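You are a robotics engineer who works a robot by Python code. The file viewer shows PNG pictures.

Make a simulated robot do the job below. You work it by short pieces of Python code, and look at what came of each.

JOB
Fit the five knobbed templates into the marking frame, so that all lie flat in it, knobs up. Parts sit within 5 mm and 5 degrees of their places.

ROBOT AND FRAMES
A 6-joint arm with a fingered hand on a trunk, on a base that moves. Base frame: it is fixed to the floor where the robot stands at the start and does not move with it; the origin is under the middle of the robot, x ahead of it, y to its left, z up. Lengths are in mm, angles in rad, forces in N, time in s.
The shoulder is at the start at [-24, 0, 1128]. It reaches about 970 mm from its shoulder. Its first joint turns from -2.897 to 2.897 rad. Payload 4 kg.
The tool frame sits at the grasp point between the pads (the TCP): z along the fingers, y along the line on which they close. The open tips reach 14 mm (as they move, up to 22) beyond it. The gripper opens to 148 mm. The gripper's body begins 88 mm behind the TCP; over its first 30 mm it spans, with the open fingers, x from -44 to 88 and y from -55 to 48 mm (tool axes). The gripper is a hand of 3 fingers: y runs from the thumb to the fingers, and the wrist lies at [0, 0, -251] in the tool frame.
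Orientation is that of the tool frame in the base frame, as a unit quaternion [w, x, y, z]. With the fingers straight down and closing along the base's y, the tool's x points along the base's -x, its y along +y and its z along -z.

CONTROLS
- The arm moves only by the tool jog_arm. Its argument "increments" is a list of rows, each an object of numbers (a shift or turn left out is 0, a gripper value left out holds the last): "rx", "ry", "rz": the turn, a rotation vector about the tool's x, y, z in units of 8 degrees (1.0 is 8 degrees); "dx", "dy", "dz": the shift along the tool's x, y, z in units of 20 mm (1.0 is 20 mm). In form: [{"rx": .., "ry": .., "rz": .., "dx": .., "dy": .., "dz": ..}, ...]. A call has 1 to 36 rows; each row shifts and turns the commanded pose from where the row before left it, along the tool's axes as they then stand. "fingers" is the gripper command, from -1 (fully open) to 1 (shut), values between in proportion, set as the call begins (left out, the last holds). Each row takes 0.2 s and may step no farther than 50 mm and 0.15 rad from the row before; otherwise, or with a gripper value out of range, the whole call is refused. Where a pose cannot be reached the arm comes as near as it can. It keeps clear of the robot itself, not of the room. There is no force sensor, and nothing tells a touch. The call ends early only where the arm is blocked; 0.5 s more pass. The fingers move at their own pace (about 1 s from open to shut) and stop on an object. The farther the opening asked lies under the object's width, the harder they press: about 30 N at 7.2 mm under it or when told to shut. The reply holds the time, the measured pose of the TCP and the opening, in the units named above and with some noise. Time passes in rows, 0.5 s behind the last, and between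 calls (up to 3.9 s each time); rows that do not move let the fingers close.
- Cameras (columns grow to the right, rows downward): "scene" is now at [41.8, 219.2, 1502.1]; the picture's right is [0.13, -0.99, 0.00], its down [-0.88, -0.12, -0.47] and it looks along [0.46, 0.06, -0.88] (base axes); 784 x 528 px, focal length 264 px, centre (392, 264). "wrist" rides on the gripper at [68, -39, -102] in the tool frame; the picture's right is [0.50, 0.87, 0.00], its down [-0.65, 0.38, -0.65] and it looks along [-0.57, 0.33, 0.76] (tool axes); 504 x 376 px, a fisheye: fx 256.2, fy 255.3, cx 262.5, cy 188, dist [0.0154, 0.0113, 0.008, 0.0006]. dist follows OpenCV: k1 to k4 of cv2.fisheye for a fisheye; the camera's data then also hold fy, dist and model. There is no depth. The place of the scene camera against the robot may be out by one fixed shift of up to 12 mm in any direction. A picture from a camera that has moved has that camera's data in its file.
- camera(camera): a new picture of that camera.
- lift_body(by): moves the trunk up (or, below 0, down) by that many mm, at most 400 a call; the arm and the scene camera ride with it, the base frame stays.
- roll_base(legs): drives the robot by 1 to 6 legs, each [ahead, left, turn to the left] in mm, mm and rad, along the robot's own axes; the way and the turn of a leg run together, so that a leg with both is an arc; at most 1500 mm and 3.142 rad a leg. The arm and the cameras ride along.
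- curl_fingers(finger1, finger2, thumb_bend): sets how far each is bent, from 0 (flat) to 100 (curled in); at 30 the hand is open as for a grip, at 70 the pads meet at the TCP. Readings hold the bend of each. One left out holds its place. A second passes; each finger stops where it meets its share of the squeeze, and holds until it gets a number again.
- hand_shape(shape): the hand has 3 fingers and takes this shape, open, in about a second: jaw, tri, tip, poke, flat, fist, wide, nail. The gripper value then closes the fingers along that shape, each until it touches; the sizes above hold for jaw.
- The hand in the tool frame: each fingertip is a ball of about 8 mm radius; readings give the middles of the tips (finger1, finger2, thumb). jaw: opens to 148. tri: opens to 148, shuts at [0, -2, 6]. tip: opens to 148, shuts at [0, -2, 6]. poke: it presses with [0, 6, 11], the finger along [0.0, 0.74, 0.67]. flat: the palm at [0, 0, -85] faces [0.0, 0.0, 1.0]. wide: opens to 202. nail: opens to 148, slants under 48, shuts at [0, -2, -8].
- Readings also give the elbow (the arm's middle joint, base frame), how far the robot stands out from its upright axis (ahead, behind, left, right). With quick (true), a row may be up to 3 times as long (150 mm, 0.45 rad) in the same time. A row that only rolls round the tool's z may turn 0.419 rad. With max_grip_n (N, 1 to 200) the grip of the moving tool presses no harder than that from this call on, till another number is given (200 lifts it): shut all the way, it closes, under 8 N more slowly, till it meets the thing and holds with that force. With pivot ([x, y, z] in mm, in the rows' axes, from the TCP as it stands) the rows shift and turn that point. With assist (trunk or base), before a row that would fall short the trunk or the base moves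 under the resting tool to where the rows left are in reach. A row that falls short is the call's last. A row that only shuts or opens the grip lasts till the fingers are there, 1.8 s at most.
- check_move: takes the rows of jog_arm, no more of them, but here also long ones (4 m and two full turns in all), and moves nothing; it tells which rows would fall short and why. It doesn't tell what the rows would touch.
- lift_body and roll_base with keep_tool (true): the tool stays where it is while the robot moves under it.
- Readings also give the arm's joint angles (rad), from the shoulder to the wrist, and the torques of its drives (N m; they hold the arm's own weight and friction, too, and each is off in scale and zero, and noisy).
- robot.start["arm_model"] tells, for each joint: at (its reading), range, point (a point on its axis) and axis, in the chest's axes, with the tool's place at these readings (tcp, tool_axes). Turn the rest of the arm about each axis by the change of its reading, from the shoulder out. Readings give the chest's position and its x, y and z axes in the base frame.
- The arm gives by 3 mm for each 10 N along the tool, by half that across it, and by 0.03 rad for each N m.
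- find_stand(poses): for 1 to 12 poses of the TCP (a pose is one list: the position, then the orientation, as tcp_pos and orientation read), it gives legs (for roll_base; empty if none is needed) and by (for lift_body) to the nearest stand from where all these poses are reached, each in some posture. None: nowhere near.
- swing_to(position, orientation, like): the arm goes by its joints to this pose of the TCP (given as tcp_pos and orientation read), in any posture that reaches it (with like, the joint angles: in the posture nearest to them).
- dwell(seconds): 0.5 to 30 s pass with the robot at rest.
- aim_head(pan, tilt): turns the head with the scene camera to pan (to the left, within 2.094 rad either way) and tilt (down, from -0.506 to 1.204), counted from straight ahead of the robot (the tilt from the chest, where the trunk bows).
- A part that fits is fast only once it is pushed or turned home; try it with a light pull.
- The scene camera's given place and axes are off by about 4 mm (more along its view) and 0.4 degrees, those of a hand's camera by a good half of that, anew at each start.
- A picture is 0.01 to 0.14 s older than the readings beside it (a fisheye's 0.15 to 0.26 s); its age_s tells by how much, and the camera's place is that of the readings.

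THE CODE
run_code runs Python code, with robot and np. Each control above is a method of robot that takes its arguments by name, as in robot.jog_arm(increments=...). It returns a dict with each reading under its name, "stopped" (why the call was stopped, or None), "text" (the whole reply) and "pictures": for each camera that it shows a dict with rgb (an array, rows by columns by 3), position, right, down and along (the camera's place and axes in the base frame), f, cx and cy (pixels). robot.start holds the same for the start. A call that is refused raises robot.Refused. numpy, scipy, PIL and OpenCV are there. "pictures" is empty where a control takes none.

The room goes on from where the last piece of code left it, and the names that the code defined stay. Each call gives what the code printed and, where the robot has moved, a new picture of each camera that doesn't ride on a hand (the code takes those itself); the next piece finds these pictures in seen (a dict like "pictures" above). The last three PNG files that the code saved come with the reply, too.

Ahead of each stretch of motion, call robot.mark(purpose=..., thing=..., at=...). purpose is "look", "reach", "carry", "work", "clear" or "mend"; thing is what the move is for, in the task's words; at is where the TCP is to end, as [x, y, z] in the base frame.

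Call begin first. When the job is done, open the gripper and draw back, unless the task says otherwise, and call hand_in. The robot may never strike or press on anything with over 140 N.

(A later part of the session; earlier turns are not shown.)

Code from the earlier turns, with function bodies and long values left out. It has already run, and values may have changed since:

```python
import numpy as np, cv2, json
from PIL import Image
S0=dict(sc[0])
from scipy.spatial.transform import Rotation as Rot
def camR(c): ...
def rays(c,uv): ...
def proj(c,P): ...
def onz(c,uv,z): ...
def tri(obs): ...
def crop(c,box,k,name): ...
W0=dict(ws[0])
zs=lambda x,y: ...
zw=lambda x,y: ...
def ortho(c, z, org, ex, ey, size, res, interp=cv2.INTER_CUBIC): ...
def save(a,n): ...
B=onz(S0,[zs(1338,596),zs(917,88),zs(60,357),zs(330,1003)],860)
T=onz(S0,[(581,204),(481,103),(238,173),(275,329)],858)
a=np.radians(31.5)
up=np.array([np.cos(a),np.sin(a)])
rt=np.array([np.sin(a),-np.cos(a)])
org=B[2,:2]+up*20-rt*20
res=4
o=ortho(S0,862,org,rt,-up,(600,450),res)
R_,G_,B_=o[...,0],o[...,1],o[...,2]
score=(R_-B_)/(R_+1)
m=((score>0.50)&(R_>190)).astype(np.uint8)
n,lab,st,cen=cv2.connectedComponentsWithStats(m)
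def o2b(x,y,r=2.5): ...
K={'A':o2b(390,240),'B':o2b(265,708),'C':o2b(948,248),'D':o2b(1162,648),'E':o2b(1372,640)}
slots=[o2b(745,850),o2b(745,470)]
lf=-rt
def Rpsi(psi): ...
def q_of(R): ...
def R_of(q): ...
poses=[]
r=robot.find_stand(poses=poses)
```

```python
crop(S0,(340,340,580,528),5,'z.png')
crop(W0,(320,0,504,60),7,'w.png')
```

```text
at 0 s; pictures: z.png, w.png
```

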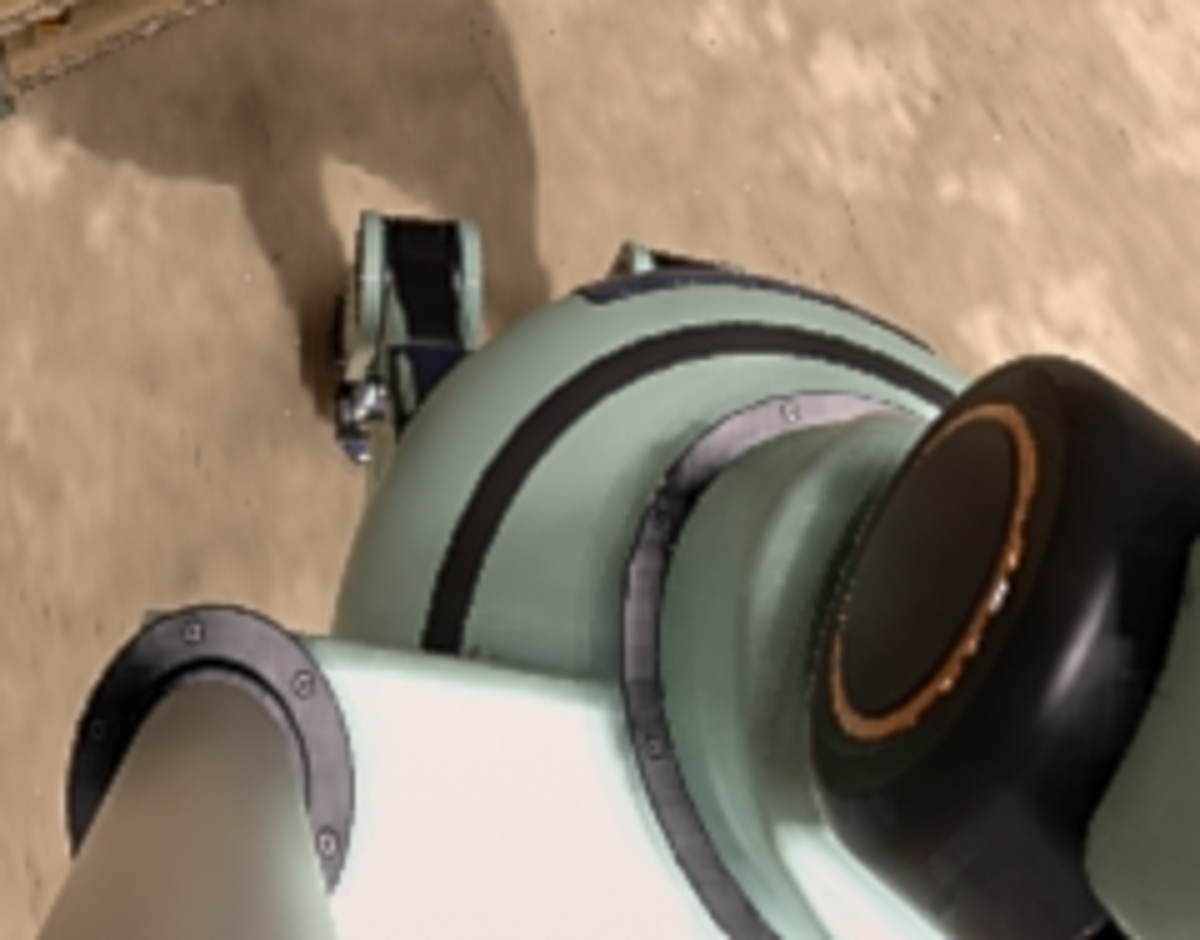

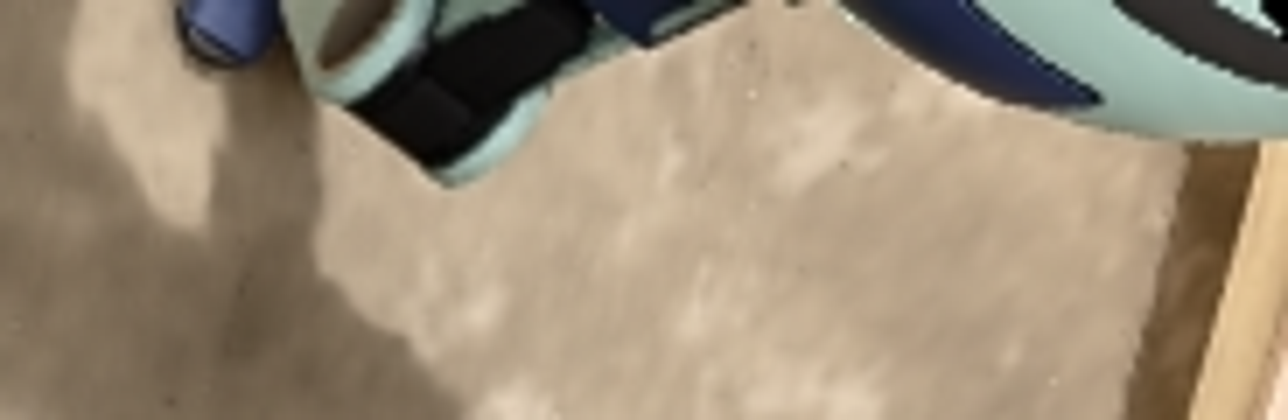

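```python
robot.mark(purpose='reach',thing='knobbed templates',at=[635,-19,1186])
r=robot.roll_base(legs=[[210,-98,0.55]])
print(r['text'])
```

```text
clock: 6.3
tcp_pos: [616.4, -35.3, 1185.0]
orientation: [-0.001, -0.255, 0.967, 0.0]
gripper_width: 147.8
shape: jaw
bend: [30.0, 30.0, 30.0]
fingertips: [[71.0, 41.1, 6.2], [-70.8, 41.1, 6.3], [0.1, -81.8, 5.7]]
joint angles: [0.529, 0.021, 0.0, 1.712, 0.068, 1.295, -2.115]
joint torques: [0.25, -10.76, 0.8, -11.28, 0.01, 0.03, 0.1]
elbow: [277.0, -28.2, 1492.6]
trunk travel left (down, up): [-277.0, 39.0]
robot x, y, heading: [208.1, -37.2, 0.521]
stands out: [442.0, 276.0, 339.0, 290.0]
chest position: [159.7, -65.3, 1132.1]
chest axes: [[0.8631, 0.4881, -0.1295], [-0.4922, 0.8705, 0.0], [0.1127, 0.0637, 0.9916]]
head pan, tilt: [0.131, 1.086]
stopped in leg 1: the robot was blocked (the scanner: something stands in the base's way); the commanded pose is now the measured one
at 6 s; pictures: scene
```

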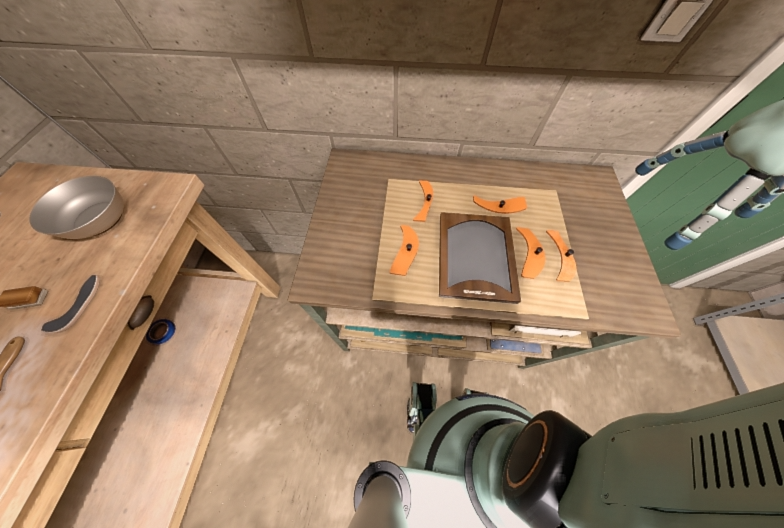

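```python
def shot(cam,n=6):
    rs=[robot.camera(camera=cam) for i in range(n)]
    ps=[r['pictures'][cam] for r in rs]
    c=dict(ps[-1]); c['rgb']=np.mean([q['rgb'].astype(np.float32) for q in ps],0)
    for k in('position','right','down','along'): c[k]=np.mean([q[k] for q in ps],0)
    return c
S1=shot('scene',4); W1=shot('wrist',8)
print({k:v for k,v in S1.items() if k!='rgb'}); print({k:v for k,v in W1.items() if k!='rgb'})
crop(W1,(0,0,504,376),3,'w.png')
crop(S1,(365,165,605,325),6,'z.png')
save(ortho(S1,862,org,rt,-up,(600,450),2.5),'o.png')
```

```text
{'position': array([ 134.6,  173.2, 1502.1]), 'right': array([ 0.602 , -0.7985,  0.    ]), 'down': array([-0.7063, -0.5324, -0.4666]), 'along': array([ 0.3726,  0.2809, -0.8845]), 'f': 263.9, 'cx': 392.0, 'cy': 264.0, 'age_s': 0.082}
{'position': array([ 576.7, -102.8, 1288.3]), 'right': array([-0.8618,  0.5072, -0.0012]), 'down': array([0.3836, 0.6533, 0.6528]), 'along': array([ 0.3319,  0.5621, -0.7575]), 'f': 256.2, 'cx': 262.5, 'cy': 188.0, 'fy': 255.3, 'dist': array([0.0154, 0.0113, 0.008 , 0.0006]), 'model': 'fisheye', 'age_s': 0.25}
at 6 s; pictures: w.png, z.png, o.png
```

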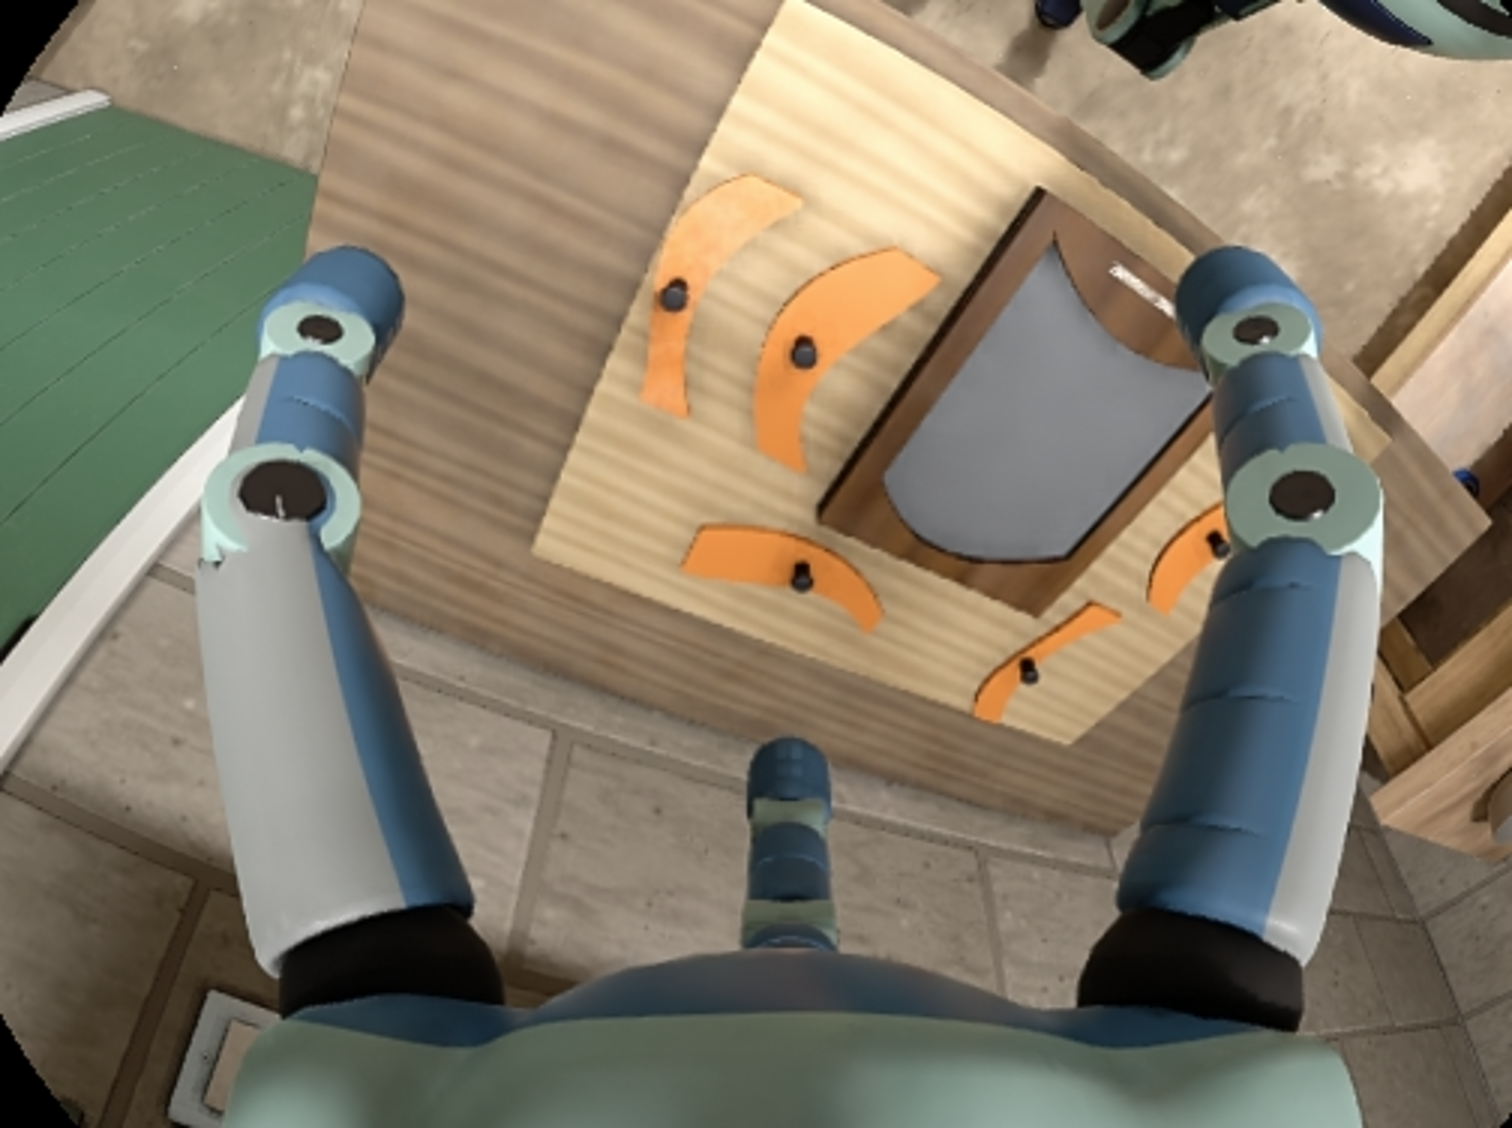

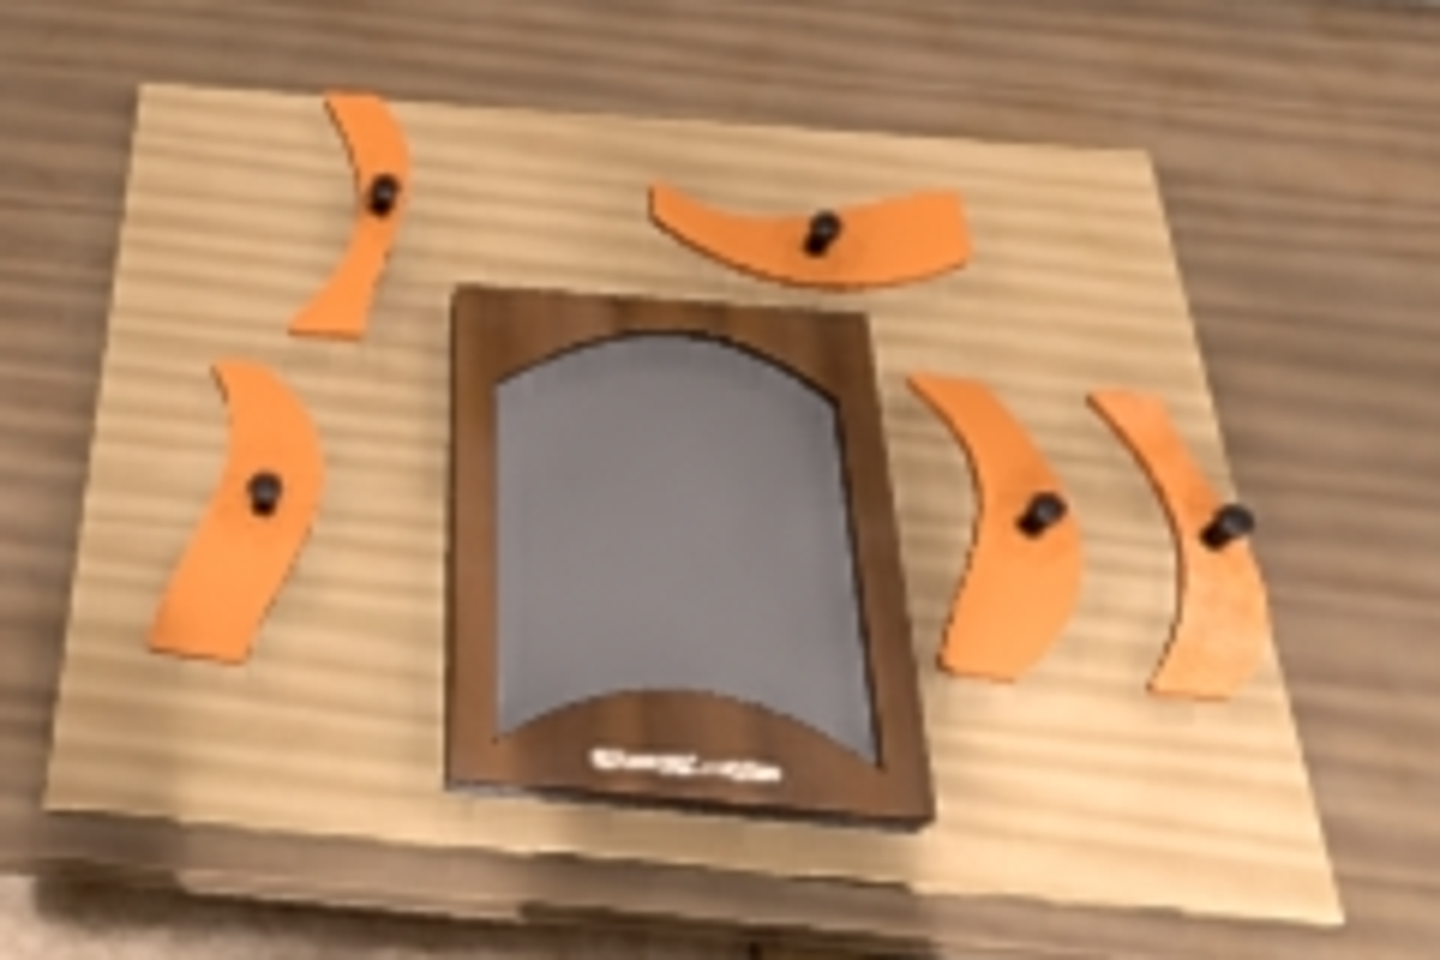

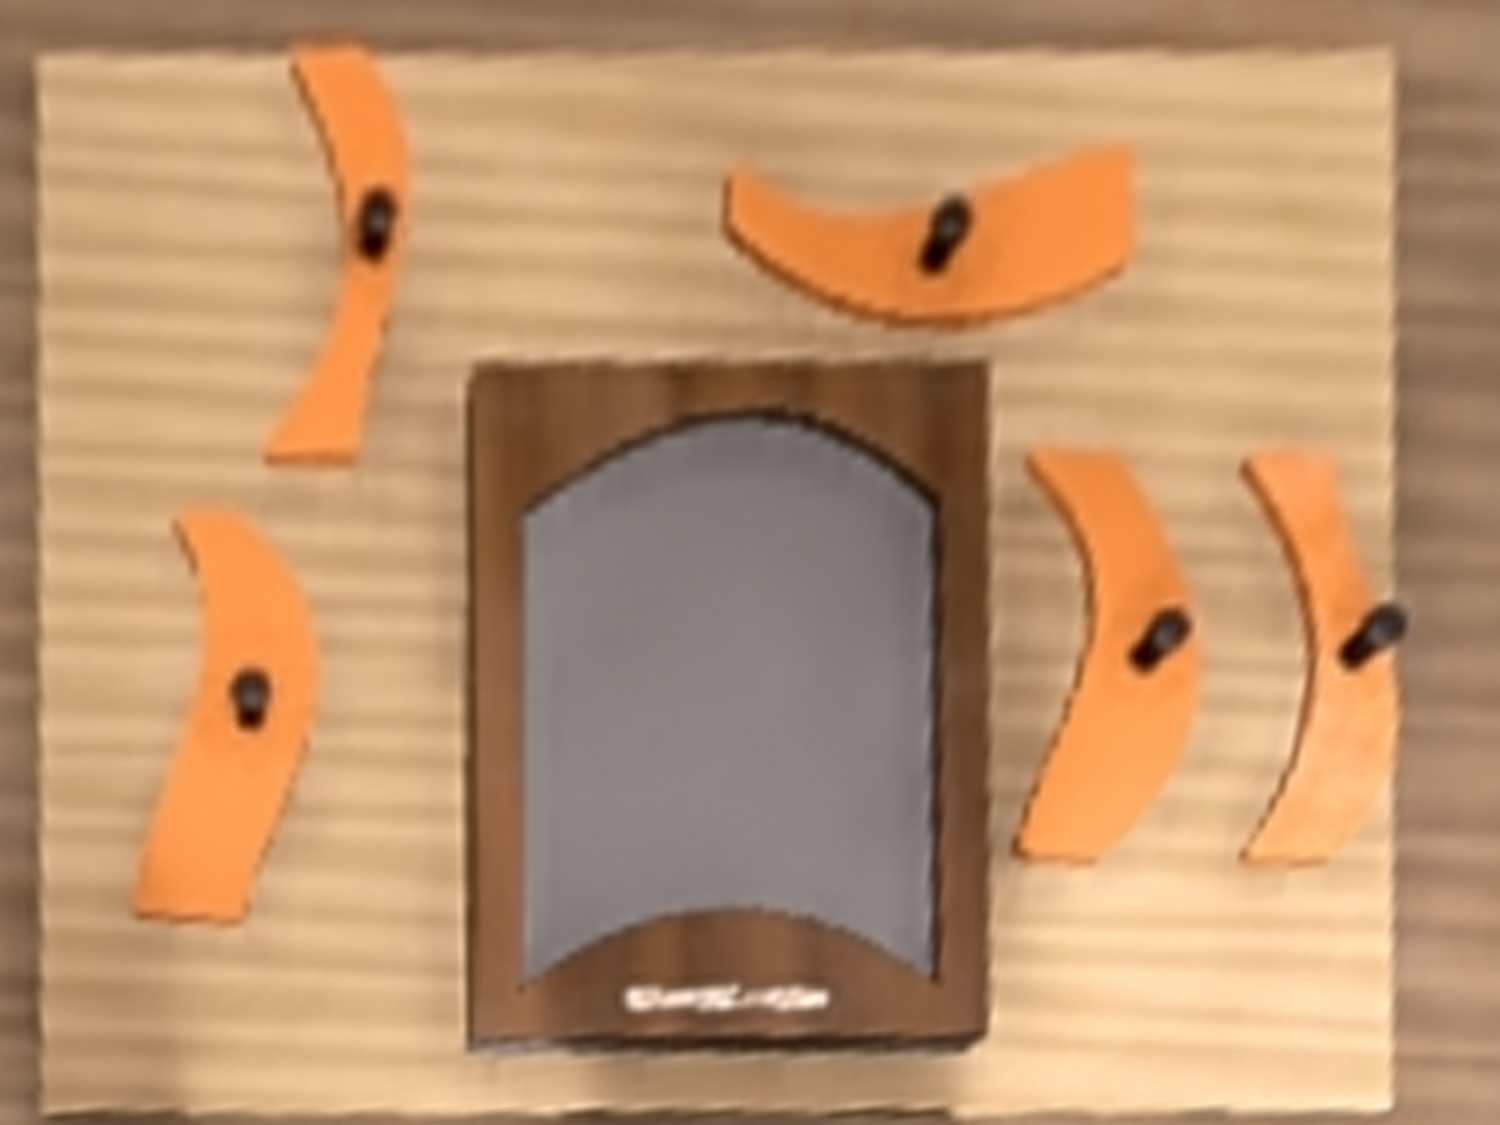

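```python
from scipy.ndimage import map_coordinates, gaussian_filter1d
# table coords: X along rt, Y along up
def t2b(p): p=np.asarray(p,float); return p[...,0:1]*rt+p[...,1:2]*up
def b2t(p): p=np.asarray(p,float)[...,:2]; return np.stack([p@rt,p@up],-1)
def o2t(x,y): return b2t(o2b(x,y))
def samp(c,P):
    sh=P.shape[:-1]
    uv=proj(c,P.reshape(-1,3))-.5
    return np.stack([map_coordinates(c['rgb'][...,k].astype(float),[uv[:,1],uv[:,0]],order=3,mode='nearest') for k in range(3)],-1).reshape(*sh,3)
def R2(a): return np.array([[np.cos(a),-np.sin(a)],[np.sin(a),np.cos(a)]])
# hand picks in the top view (2.5 px/mm); convex side = hi ; listed left->right with convex up
pick={'A':dict(lo=[(291,48),(326,130),(343,230),(325,350),(263,462)],hi=[(366,46),(400,110),(407,200),(380,340),(357,463)],kn=(372,245)),
'B':dict(lo=[(173,513),(198,580),(201,650),(168,780),(133,915)],hi=[(230,511),(295,580),(319,670),(292,790),(243,923)],kn=(250,715)),
'C':dict(lo=[(1133,145),(1040,165),(930,205),(830,213),(728,166)],hi=[(1130,268),(1040,308),(930,326),(820,298),(724,228)],kn=(933,256)),
'D':dict(lo=[(1026,450),(1075,530),(1088,620),(1055,740),(1013,855)],hi=[(1124,450),(1172,550),(1201,670),(1175,780),(1104,861)],kn=(1147,655)),
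'E':dict(lo=[(1241,456),(1285,540),(1308,650),(1290,770),(1241,858)],hi=[(1330,450),(1360,570),(1397,690),(1385,790),(1330,861)],kn=(1356,651))}
from numpy.polynomial import chebyshev as Ch
HL=82.
PC={}
for k,d in pick.items():
    lo=np.array([o2t(*p) for p in d['lo']]); hi=np.array([o2t(*p) for p in d['hi']]); kn=o2t(*d['kn'])
    e=(hi[0]-lo[0])+(hi[-1]-lo[-1]); th=np.arctan2(e[1],e[0])-np.pi/2
    l=(lo-kn)@R2(th); h=(hi-kn)@R2(th)
    x0=(l[0,0]+h[0,0]+l[-1,0]+h[-1,0])/4
    l[:,0]-=x0; h[:,0]-=x0
    PC[k]=dict(p=kn+R2(th)@[x0,0],th=th,lo=np.r_[Ch.chebfit(l[:,0]/HL,l[:,1],4),0,0],hi=np.r_[Ch.chebfit(h[:,0]/HL,h[:,1],4),0,0],kn=np.array([-x0,0]))
    print(k,np.degrees(th).round(1),x0.round(1),l[[0,-1]].round(1).tolist(),h[[0,-1]].round(1).tolist())
def to3(pt,z): b=t2b(pt); return np.concatenate([b,np.full(b.shape[:-1]+(1,),z)],-1)
def trace(c,pc,side,z,w=7):
    xs=np.linspace(-76,76,39); ys=Ch.chebval(xs/HL,pc[side]); t=np.linspace(-w,w,57)*(1 if side=='hi' else -1)
    L=np.stack([xs[:,None]+0*t,ys[:,None]+t],-1)
    v=samp(c,to3(L@R2(pc['th']).T+pc['p'],z))
    f=v[...,2]/(v.sum(-1))
    g=np.gradient(gaussian_filter1d(f,3,axis=1),axis=1)
    i=g.argmax(1); return xs,ys+t[i]
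import matplotlib; matplotlib.use('Agg')
```

```text
A -89.7 3.8 [[-82.8, -31.9], [82.8, -44.1]] [[-83.4, -1.9], [83.4, -6.5]]
B -92.1 1.0 [[-80.6, -33.7], [80.6, -43.9]] [[-82.3, -10.9], [82.3, 0.2]]
C -182.2 2.5 [[-80.8, -47.4], [80.8, -32.9]] [[-81.4, 1.8], [81.4, -8.0]]
D -91.8 0.6 [[-81.0, -51.0], [81.0, -51.0]] [[-82.3, -11.8], [82.3, -14.6]]
E -89.0 1.6 [[-80.4, -44.7], [80.4, -47.4]] [[-82.2, -9.0], [82.2, -11.8]]
Traceback (most recent call last):
  File "code11", line 37, in <module>
    import matplotlib; matplotlib.use('Agg')
    ^^^^^^^^^^^^^^^^^
ModuleNotFoundError: No module named 'matplotlib'
at 6 s; pictures: none, as the robot has not moved
```

```python
def rfit(xs,ys,deg=5):
    w=np.ones_like(xs)
    for i in range(8):
        c=Ch.chebfit(xs/HL,ys,deg,w=w); r=ys-Ch.chebval(xs/HL,c); w=1/np.sqrt(1+(r/0.6)**2)**2
    return np.r_[c,np.zeros(6-deg)],np.median(np.abs(r))
for k,pc in PC.items():
    for side in('lo','hi'):
        for w in (6,4):
            xs,ys=trace(S1,pc,side,862,w)
            ok=np.ones(len(xs),bool)
            if k in'AEC' : ok=np.abs(xs-(pc['kn'][0]+(-8 if k!='C' else -8)))>(16 if (side=='hi')!=(k=='C') else 0)
            pc[side],e=rfit(xs[ok],ys[ok])
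        print(k,side,pc[side].round(1),round(e,2))
# frame curves at frame-top level
zf=875
def frtrace(c,pts,z,sgn):
    xs=np.linspace(pts[0][0]+5,pts[-1][0]-5,39); co=np.polyfit([p[0] for p in pts],[p[1] for p in pts],4); ys=np.polyval(co,xs)
    t=np.linspace(-5,5,41)*sgn
    v=samp(c,to3(np.stack([xs[:,None]+0*t,ys[:,None]+t],-1),z))
    g=np.gradient(gaussian_filter1d(v[...,2],2,axis=1),axis=1); return xs,ys+t[g.argmin(1)]
def o2tz(x,y,z,c=None):
    c=c or S1; uv=proj(c,to3(o2t(x,y),862)); return b2t(onz(c,uv,z)[0])
bot=[o2tz(*p,875) for p in[(523,988),(620,932),(730,906),(840,928),(938,983)]]
top=[o2tz(*p,870) for p in[(524,518),(640,446),(760,418),(850,446),(935,505)]]
xc=(bot[0][0]+bot[-1][0])/2
xs,ys=frtrace(S1,bot,875,-1); Fb,e=rfit(xs-xc,ys); print(Fb.round(1),e)
xs,ys=frtrace(S1,top,870,1); Ft,e=rfit(xs-xc,ys); print(Ft.round(1),e, bot[0],bot[-1],top[0],top[-1])
xx=np.linspace(-76,76,39)/HL
def mis(a,b):
    d=Ch.chebval(xx,a)-Ch.chebval(xx,b); d-=np.polyval(np.polyfit(xx,d,1),xx); return d.std()
U={'bot':Fb,**{k:v['hi'] for k,v in PC.items()}}; Lo={**{k:v['lo'] for k,v in PC.items()},'top':Ft}
print('     ',list(Lo))
for a in U: print(a,[round(mis(U[a],Lo[b]),2) for b in Lo])
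import itertools
sc_=[]
for pm in itertools.permutations('ABCDE'):
    u=['bot']+list(pm); l=list(pm)+['top']
    sc_.append((sum(mis(U[a],Lo[b])**2 for a,b in zip(u,l)),''.join(pm)))
print(sorted(sc_)[:4])
```

```text
A lo [-26.7  -5.1 -14.9  -1.8   0.4   0.1   0. ] 0.49
A hi [ 3.7 -5.  -8.9  2.4 -1.  -0.3  0. ] 0.26
B lo [-32.5  -7.6  -8.7   3.8   0.6  -0.6   0. ] 0.28
B hi [ 10.3   0.2 -15.    4.3  -0.5   0.5   0. ] 0.36
C lo [-31.    9.5 -12.2  -5.3  -0.2  -0.4   0. ] 0.26
C hi [ 13.   -3.4 -15.4  -0.9   0.    0.    0. ] 0.27
D lo [-41.2  -1.3 -15.    4.9   0.1  -0.2   0. ] 0.3
D hi [  1.8   0.4 -18.5  -2.2   0.1  -0.3   0. ] 0.27
E lo [-34.6  -1.  -15.3  -0.5   0.3  -0.5   0. ] 0.21
E hi [  2.2   3.1 -12.6  -6.8   1.2   0.7   0. ] 0.39
[ 4.941e+02  4.000e-01 -1.570e+01 -1.000e-01 -1.000e-01  4.000e-01
  0.000e+00] 0.24593827511830568
[ 6.849e+02  3.600e+00 -1.850e+01 -1.700e+00  5.000e-01 -1.000e-01
  0.000e+00] 0.2795994551856893 [ 39.8202065 478.0474379] [202.44885827 480.00681924] [ 41.14942173 665.87277967] [203.49474277 671.00778983]
      ['A', 'B', 'C', 'D', 'E', 'top']
bot [np.float64(0.84), np.float64(4.26), np.float64(3.02), np.float64(2.91), np.float64(0.49), np.float64(1.96)]
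A [np.float64(4.65), np.float64(1.37), np.float64(4.5), np.float64(4.09), np.float64(4.4), np.float64(6.37)]
B [np.float64(3.05), np.float64(2.97), np.float64(4.75), np.float64(0.84), np.float64(2.16), np.float64(3.72)]
C [np.float64(0.58), np.float64(4.34), np.float64(2.79), np.float64(3.13), np.float64(0.53), np.float64(1.93)]
D [np.float64(1.84), np.float64(6.0), np.float64(3.91), np.float64(4.07), np.float64(1.88), np.float64(0.31)]
E [np.float64(3.04), np.float64(6.63), np.float64(1.83), np.float64(6.61), np.float64(4.06), np.float64(4.2)]
[(np.float64(6.598129430739839), 'ECABD'), (np.float64(13.88770077560183), 'ABDEC'), (np.float64(20.488017919919155), 'ABECD'), (np.float64(21.26989066858191), 'CEABD')]
at 6 s; pictures: none, as the robot has not moved
```

```python
for i in range(4):
    rr=robot.camera(camera='wrist'); q=rr['pictures']['wrist']; print(q['position'],q['right'],q['along'],list(rr.keys()))
last=r
CMD=[np.array(r['tcp_pos'],float),R_of(r['orientation'])]
def psi_of(R):
    d=R.apply([-0.8660254,0.5,0]); return np.degrees(np.arctan2(d[1],d[0]))
print(psi_of(CMD[1]))
def rows_from(poses,start=None):
    p0,R0=start or CMD; rows=[]
    for p,R in poses:
        d=R0.inv().apply(np.array(p)-p0)/20; w=np.degrees((R0.inv()*R).as_rotvec())/8
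        rows.append(dict(dx=float(d[0]),dy=float(d[1]),dz=float(d[2]),rx=float(w[0]),ry=float(w[1]),rz=float(w[2])))
        p0,R0=np.array(p,float),R
    return rows
def ease(n,a=0.3):
    # trapezoid-like profile, n steps from 0 to 1
    t=(np.arange(n)+.5)/n; v=np.minimum(1,np.minimum(t,1-t)/a); v=np.sin(v*np.pi/2); s=np.cumsum(v); return s/s[-1]
def line(p1,psi1,vmax=40,wmax=8.2,nmin=2,psi0=None,tilt=None):
    p0,R0=CMD; psi0=psi_of(R0) if psi0 is None else psi0
    E0=R0*Rpsi(psi0).inv(); e0=E0.as_rotvec(); e1=np.zeros(3) if tilt is None else np.array(tilt)
    for n in range(nmin,37):
        s=ease(n); ds=np.diff(np.r_[0,s]).max()
        if ds*np.linalg.norm(np.array(p1)-p0)<=vmax and ds*abs(psi1-psi0)<=wmax: break
    return [(p0+(np.array(p1)-p0)*u,Rot.from_rotvec(e0+(e1-e0)*u)*Rpsi(psi0+(psi1-psi0)*u)) for u in s]
def go(poses,**kw):
    global last
    r=robot.jog_arm(increments=rows_from(poses),**kw); last=r
    CMD[0],CMD[1]=np.array(poses[-1][0],float),poses[-1][1]
    if r['stopped']:
        print('STOPPED',r['stopped']); CMD[0],CMD[1]=np.array(r['tcp_pos'],float),R_of(r['orientation'])
    Rm=R_of(r['orientation'])
    print('t',r['clock'],'tcp',r['tcp_pos'],'err',(np.array(r['tcp_pos'])-CMD[0]).round(1),'rot err deg',np.degrees((Rm*CMD[1].inv()).as_rotvec()).round(2),'psi %.2f'%psi_of(Rm),'w',r['gripper_width'],'q',r['joint angles'],'tips',r['fingertips'],'chest',r['chest position'])
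    return r
for k,pc in PC.items(): print(k,t2b(pc['p']+R2(pc['th'])@pc['kn']).round(1))
ps=line([728,0,960],-57.5)
print(len(ps)); print(robot.check_move(increments=rows_from(ps))['text'])
```

```text
[ 576.7 -102.8 1288.3] [-0.8618  0.5072 -0.0012] [ 0.3319  0.5621 -0.7575] ['stopped', 'text', 'taken', 'pictures']
[ 576.7 -102.8 1288.3] [-0.8618  0.5072 -0.0012] [ 0.3319  0.5621 -0.7575] ['stopped', 'text', 'taken', 'pictures']
[ 576.7 -102.8 1288.3] [-0.8618  0.5072 -0.0012] [ 0.3319  0.5621 -0.7575] ['stopped', 'text', 'taken', 'pictures']
[ 576.7 -102.8 1288.3] [-0.8618  0.5072 -0.0012] [ 0.3319  0.5621 -0.7575] ['stopped', 'text', 'taken', 'pictures']
59.54550531490093
A [656.3 423.5]
B [470.6 366.9]
C [769.8 229.9]
D [678.5  73.5]
E [723.5   3. ]
19
every row is in reach
fingertips at the last pose, as now bent (base frame): [[767.0, 74.0, 955.0], [773.0, -68.0, 955.0], [647.0, -2.0, 955.0]]
at 6 s; pictures: scene
```

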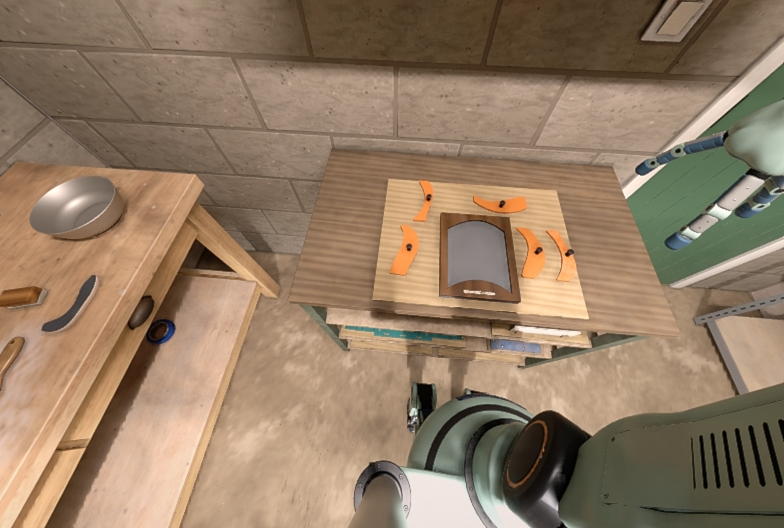

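```python
print(onz(W1,[(673/3,297/3),(803/3,354/3)],883))
robot.mark(purpose='reach',thing='first template (outer right), by its knob',at=[726,2,880])
r=go(line([682,-13,1040],0.))
W2=shot('wrist',8); crop(W2,(0,0,504,376),3,'w.png')
print(W2['position'],W2['along'])
```

```text
[[709.50530834  -3.38636213 883.        ]
 [665.569321    64.78080171 883.        ]]
t 8.7 tcp [681.6, -11.9, 1040.1] err [-0.4  1.1  0.1] rot err deg [-0.08  0.14  0.09] psi 0.09 w 147.8 q [0.461, 0.312, 0.0, 1.733, 0.068, 0.981, -1.026] tips [[71.0, 41.1, 6.2], [-70.8, 41.1, 6.3], [0.1, -81.8, 5.7]] chest [159.7, -65.3, 1132.1]
[ 604.   -12.6 1142.6] [ 0.6522 -0.0031 -0.758 ]
at 9 s; pictures: scene, w.png
```

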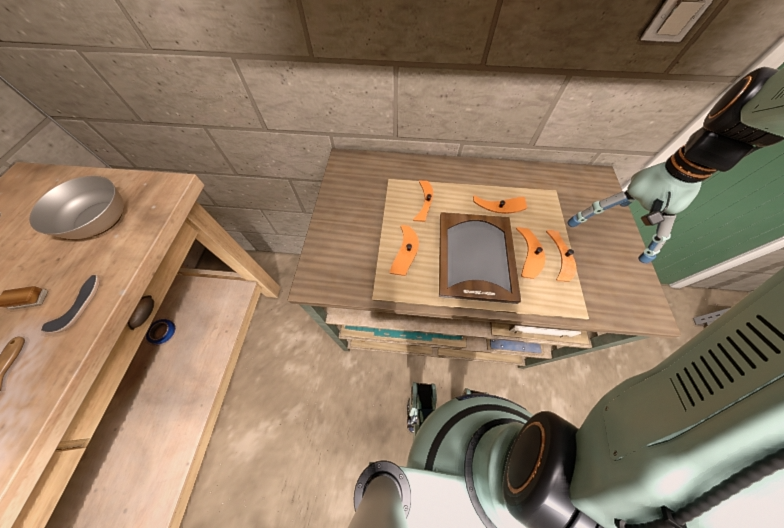

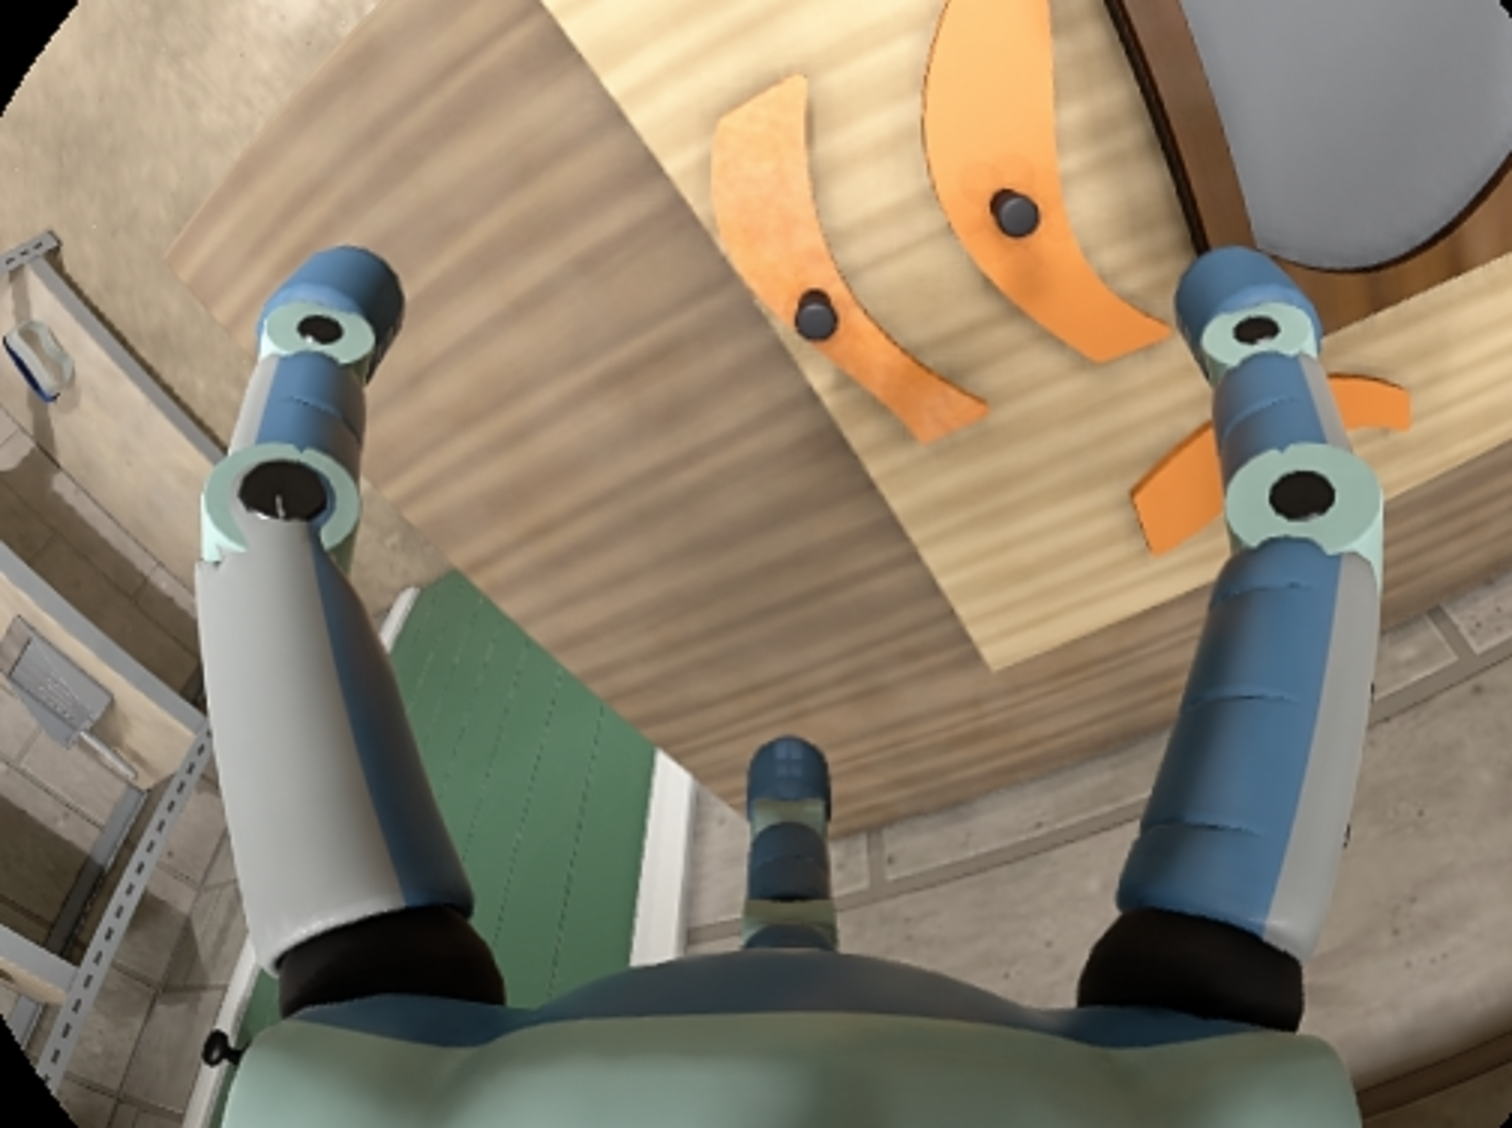

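```python
t3=lambda x,y:(x/3,y/3)
for k,a,b in [('knobE',(673,298),(817,321)),('knobD',(803,355),(1019,216)),('E c',(801,202),(805,72)),('E c2',(690,417),(991,409)),('E c3',(641,399),(926,444)),('D c',(806,474),(1173,330)),('board',(532,554),(995,672))]:
    P,e=tri([(W1,t3(*a)),(W2,t3(*b))]); print(k,P.round(1),e)
```

```text
knobE [709.6  -3.3 886.3] [array([-0.28,  0.42]), array([-0.28, -0.73])]
knobD [666.7  64.5 886.3] [array([-0.6 ,  0.67]), array([-0.32, -1.46])]
E c [625.1  -7.3 852.9] [array([-0.16,  0.06]), array([ 0.05, -0.25])]
E c2 [742.3  63.2 891.1] [array([-0.03,  0.21]), array([-0.22, -0.25])]
E c3 [765.7  42.  879.4] [array([-0.05,  0.3 ]), array([-0.3 , -0.36])]
D c [693.7 115.8 919.3] [array([-0.11, -0.62]), array([0.93, 0.58])]
board [911.5  99.4 876. ] [array([-0.17, -0.64]), array([0.75, 0.47])]
at 9 s; pictures: none, as the robot has not moved
```

```python
r=go(line([710,-3,935],-57.5),fingers=0.40)
W3=shot('wrist',8); crop(W3,(0,0,504,376),3,'w.png')
print(W3['position'],W3['along'],r['bend'])
```

```text
t 11.0 tcp [711.0, -2.7, 935.5] err [1.  0.3 0.5] rot err deg [-0.08 -0.08 -0.07] psi -57.57 w 43.1 q [0.433, 0.529, 0.0, 1.709, 0.075, 0.785, -0.009] tips [[20.6, 11.4, 4.4], [-19.8, 11.5, 3.8], [0.1, -27.5, 5.1]] chest [159.6, -65.3, 1132.1]
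[ 667.8   63.6 1037.8] [ 0.3496 -0.5526 -0.7565] [63.0, 63.0, 58.0]
at 11 s; pictures: scene, w.png
```

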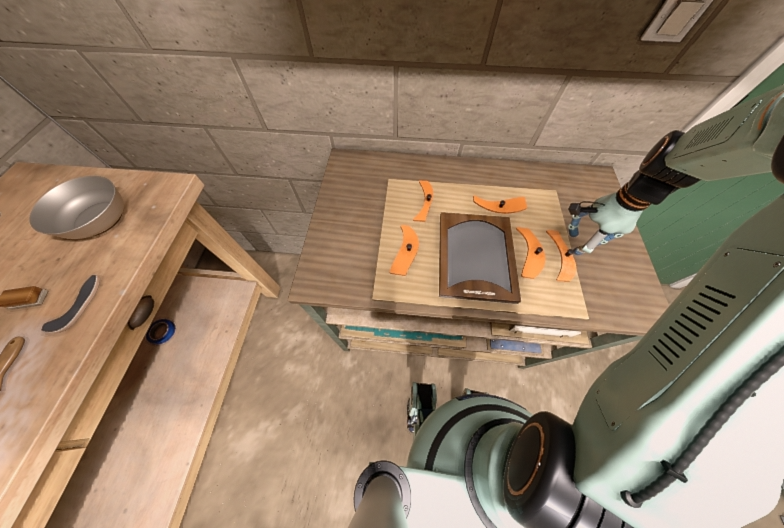

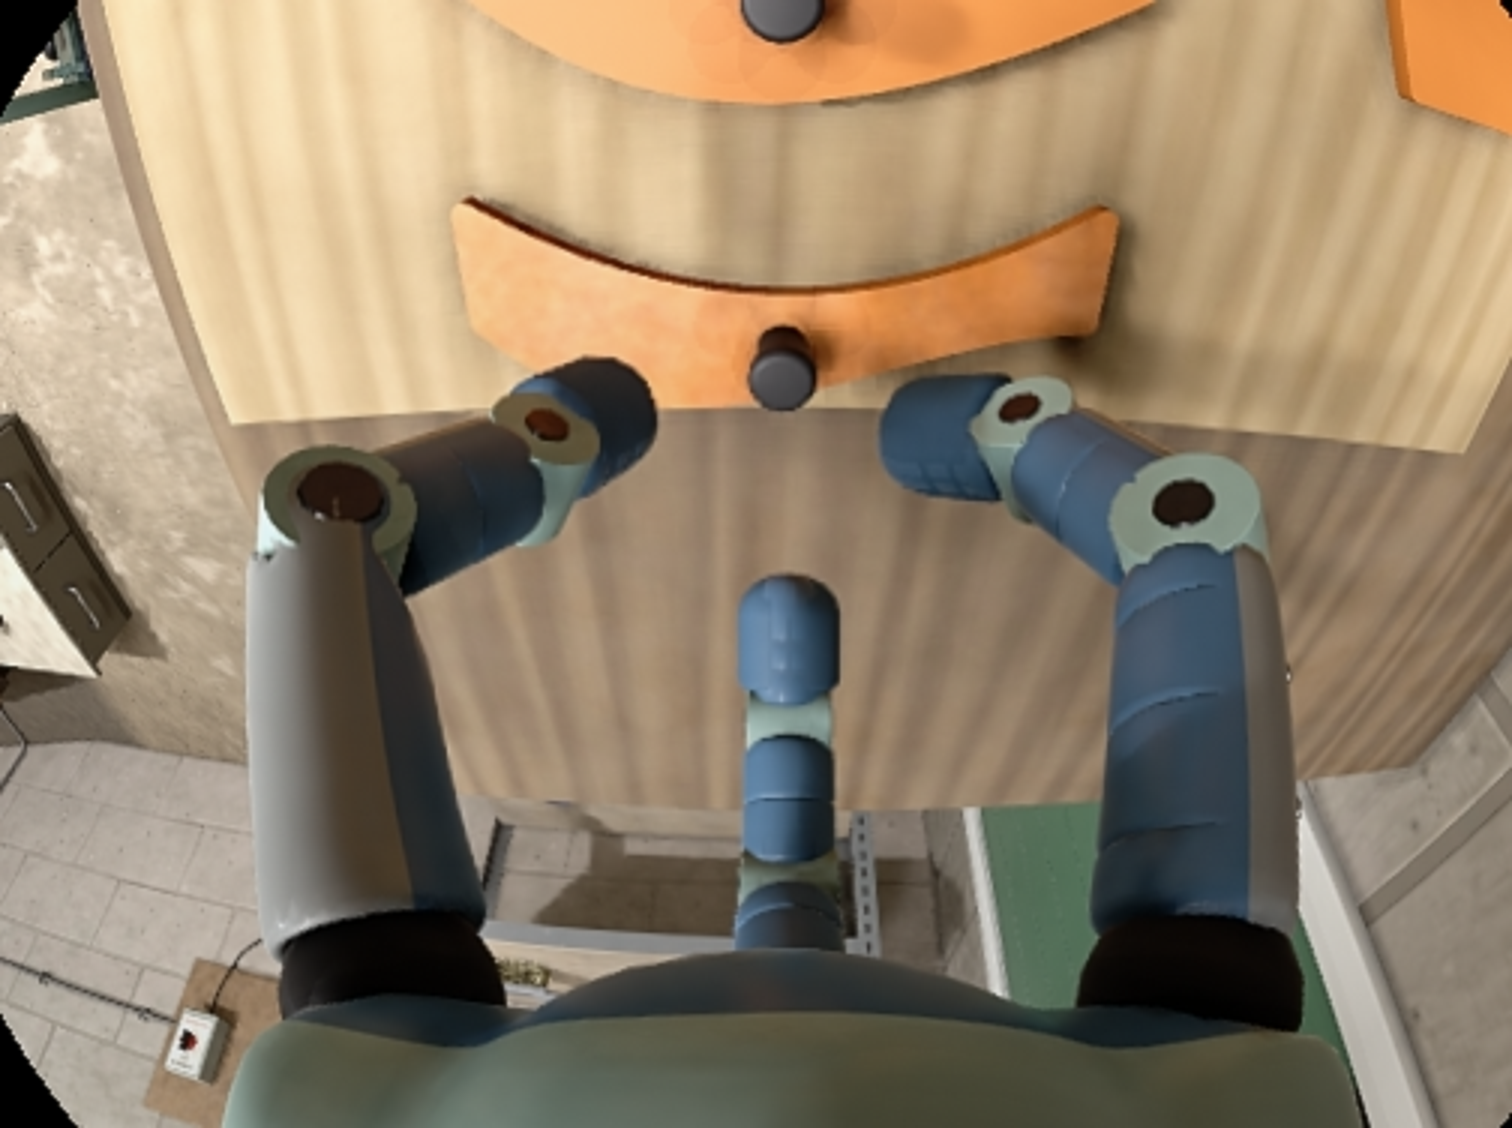

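```python
crop(W3,(230,85,295,150),14,'a.png')
crop(W3,(140,55,220,130),12,'b.png')
crop(W2,(310,45,370,95),14,'c.png')
P,e=tri([(W1,t3(673,298)),(W2,t3(817,321)),(W3,t3(782,380))]); print(P,e)
for k,obs in [('E c',[(W1,t3(801,202)),(W2,t3(805,74)),(W3,t3(462,203))]),('E c2',[(W1,t3(690,417)),(W2,t3(990,409)),(W3,t3(1110,210))]),('board',[(W1,t3(532,554)),(W2,t3(995,672)),(W3,t3(1465,453))])]:
    print(k,*tri(obs))
```

```text
[709.35163912  -3.15754749 885.60735962] [array([-0.05,  0.28]), array([-0.13, -1.18]), array([0.97, 1.04])]
E c [624.32083428  -8.81512621 864.5036277 ] [array([-0.14,  0.71]), array([-1.27, -0.84]), array([ 0.42, -0.49])]
E c2 [748.9564837   68.86853847 875.69928637] [array([-0.39, -0.05]), array([ 1.1 , -1.52]), array([0.89, 2.24])]
board [922.18500298 104.4501771  863.32023775] [array([-0.63, -0.9 ]), array([ 1.04, -1.04]), array([1.79, 1.29])]
at 11 s; pictures: a.png, b.png, c.png
```

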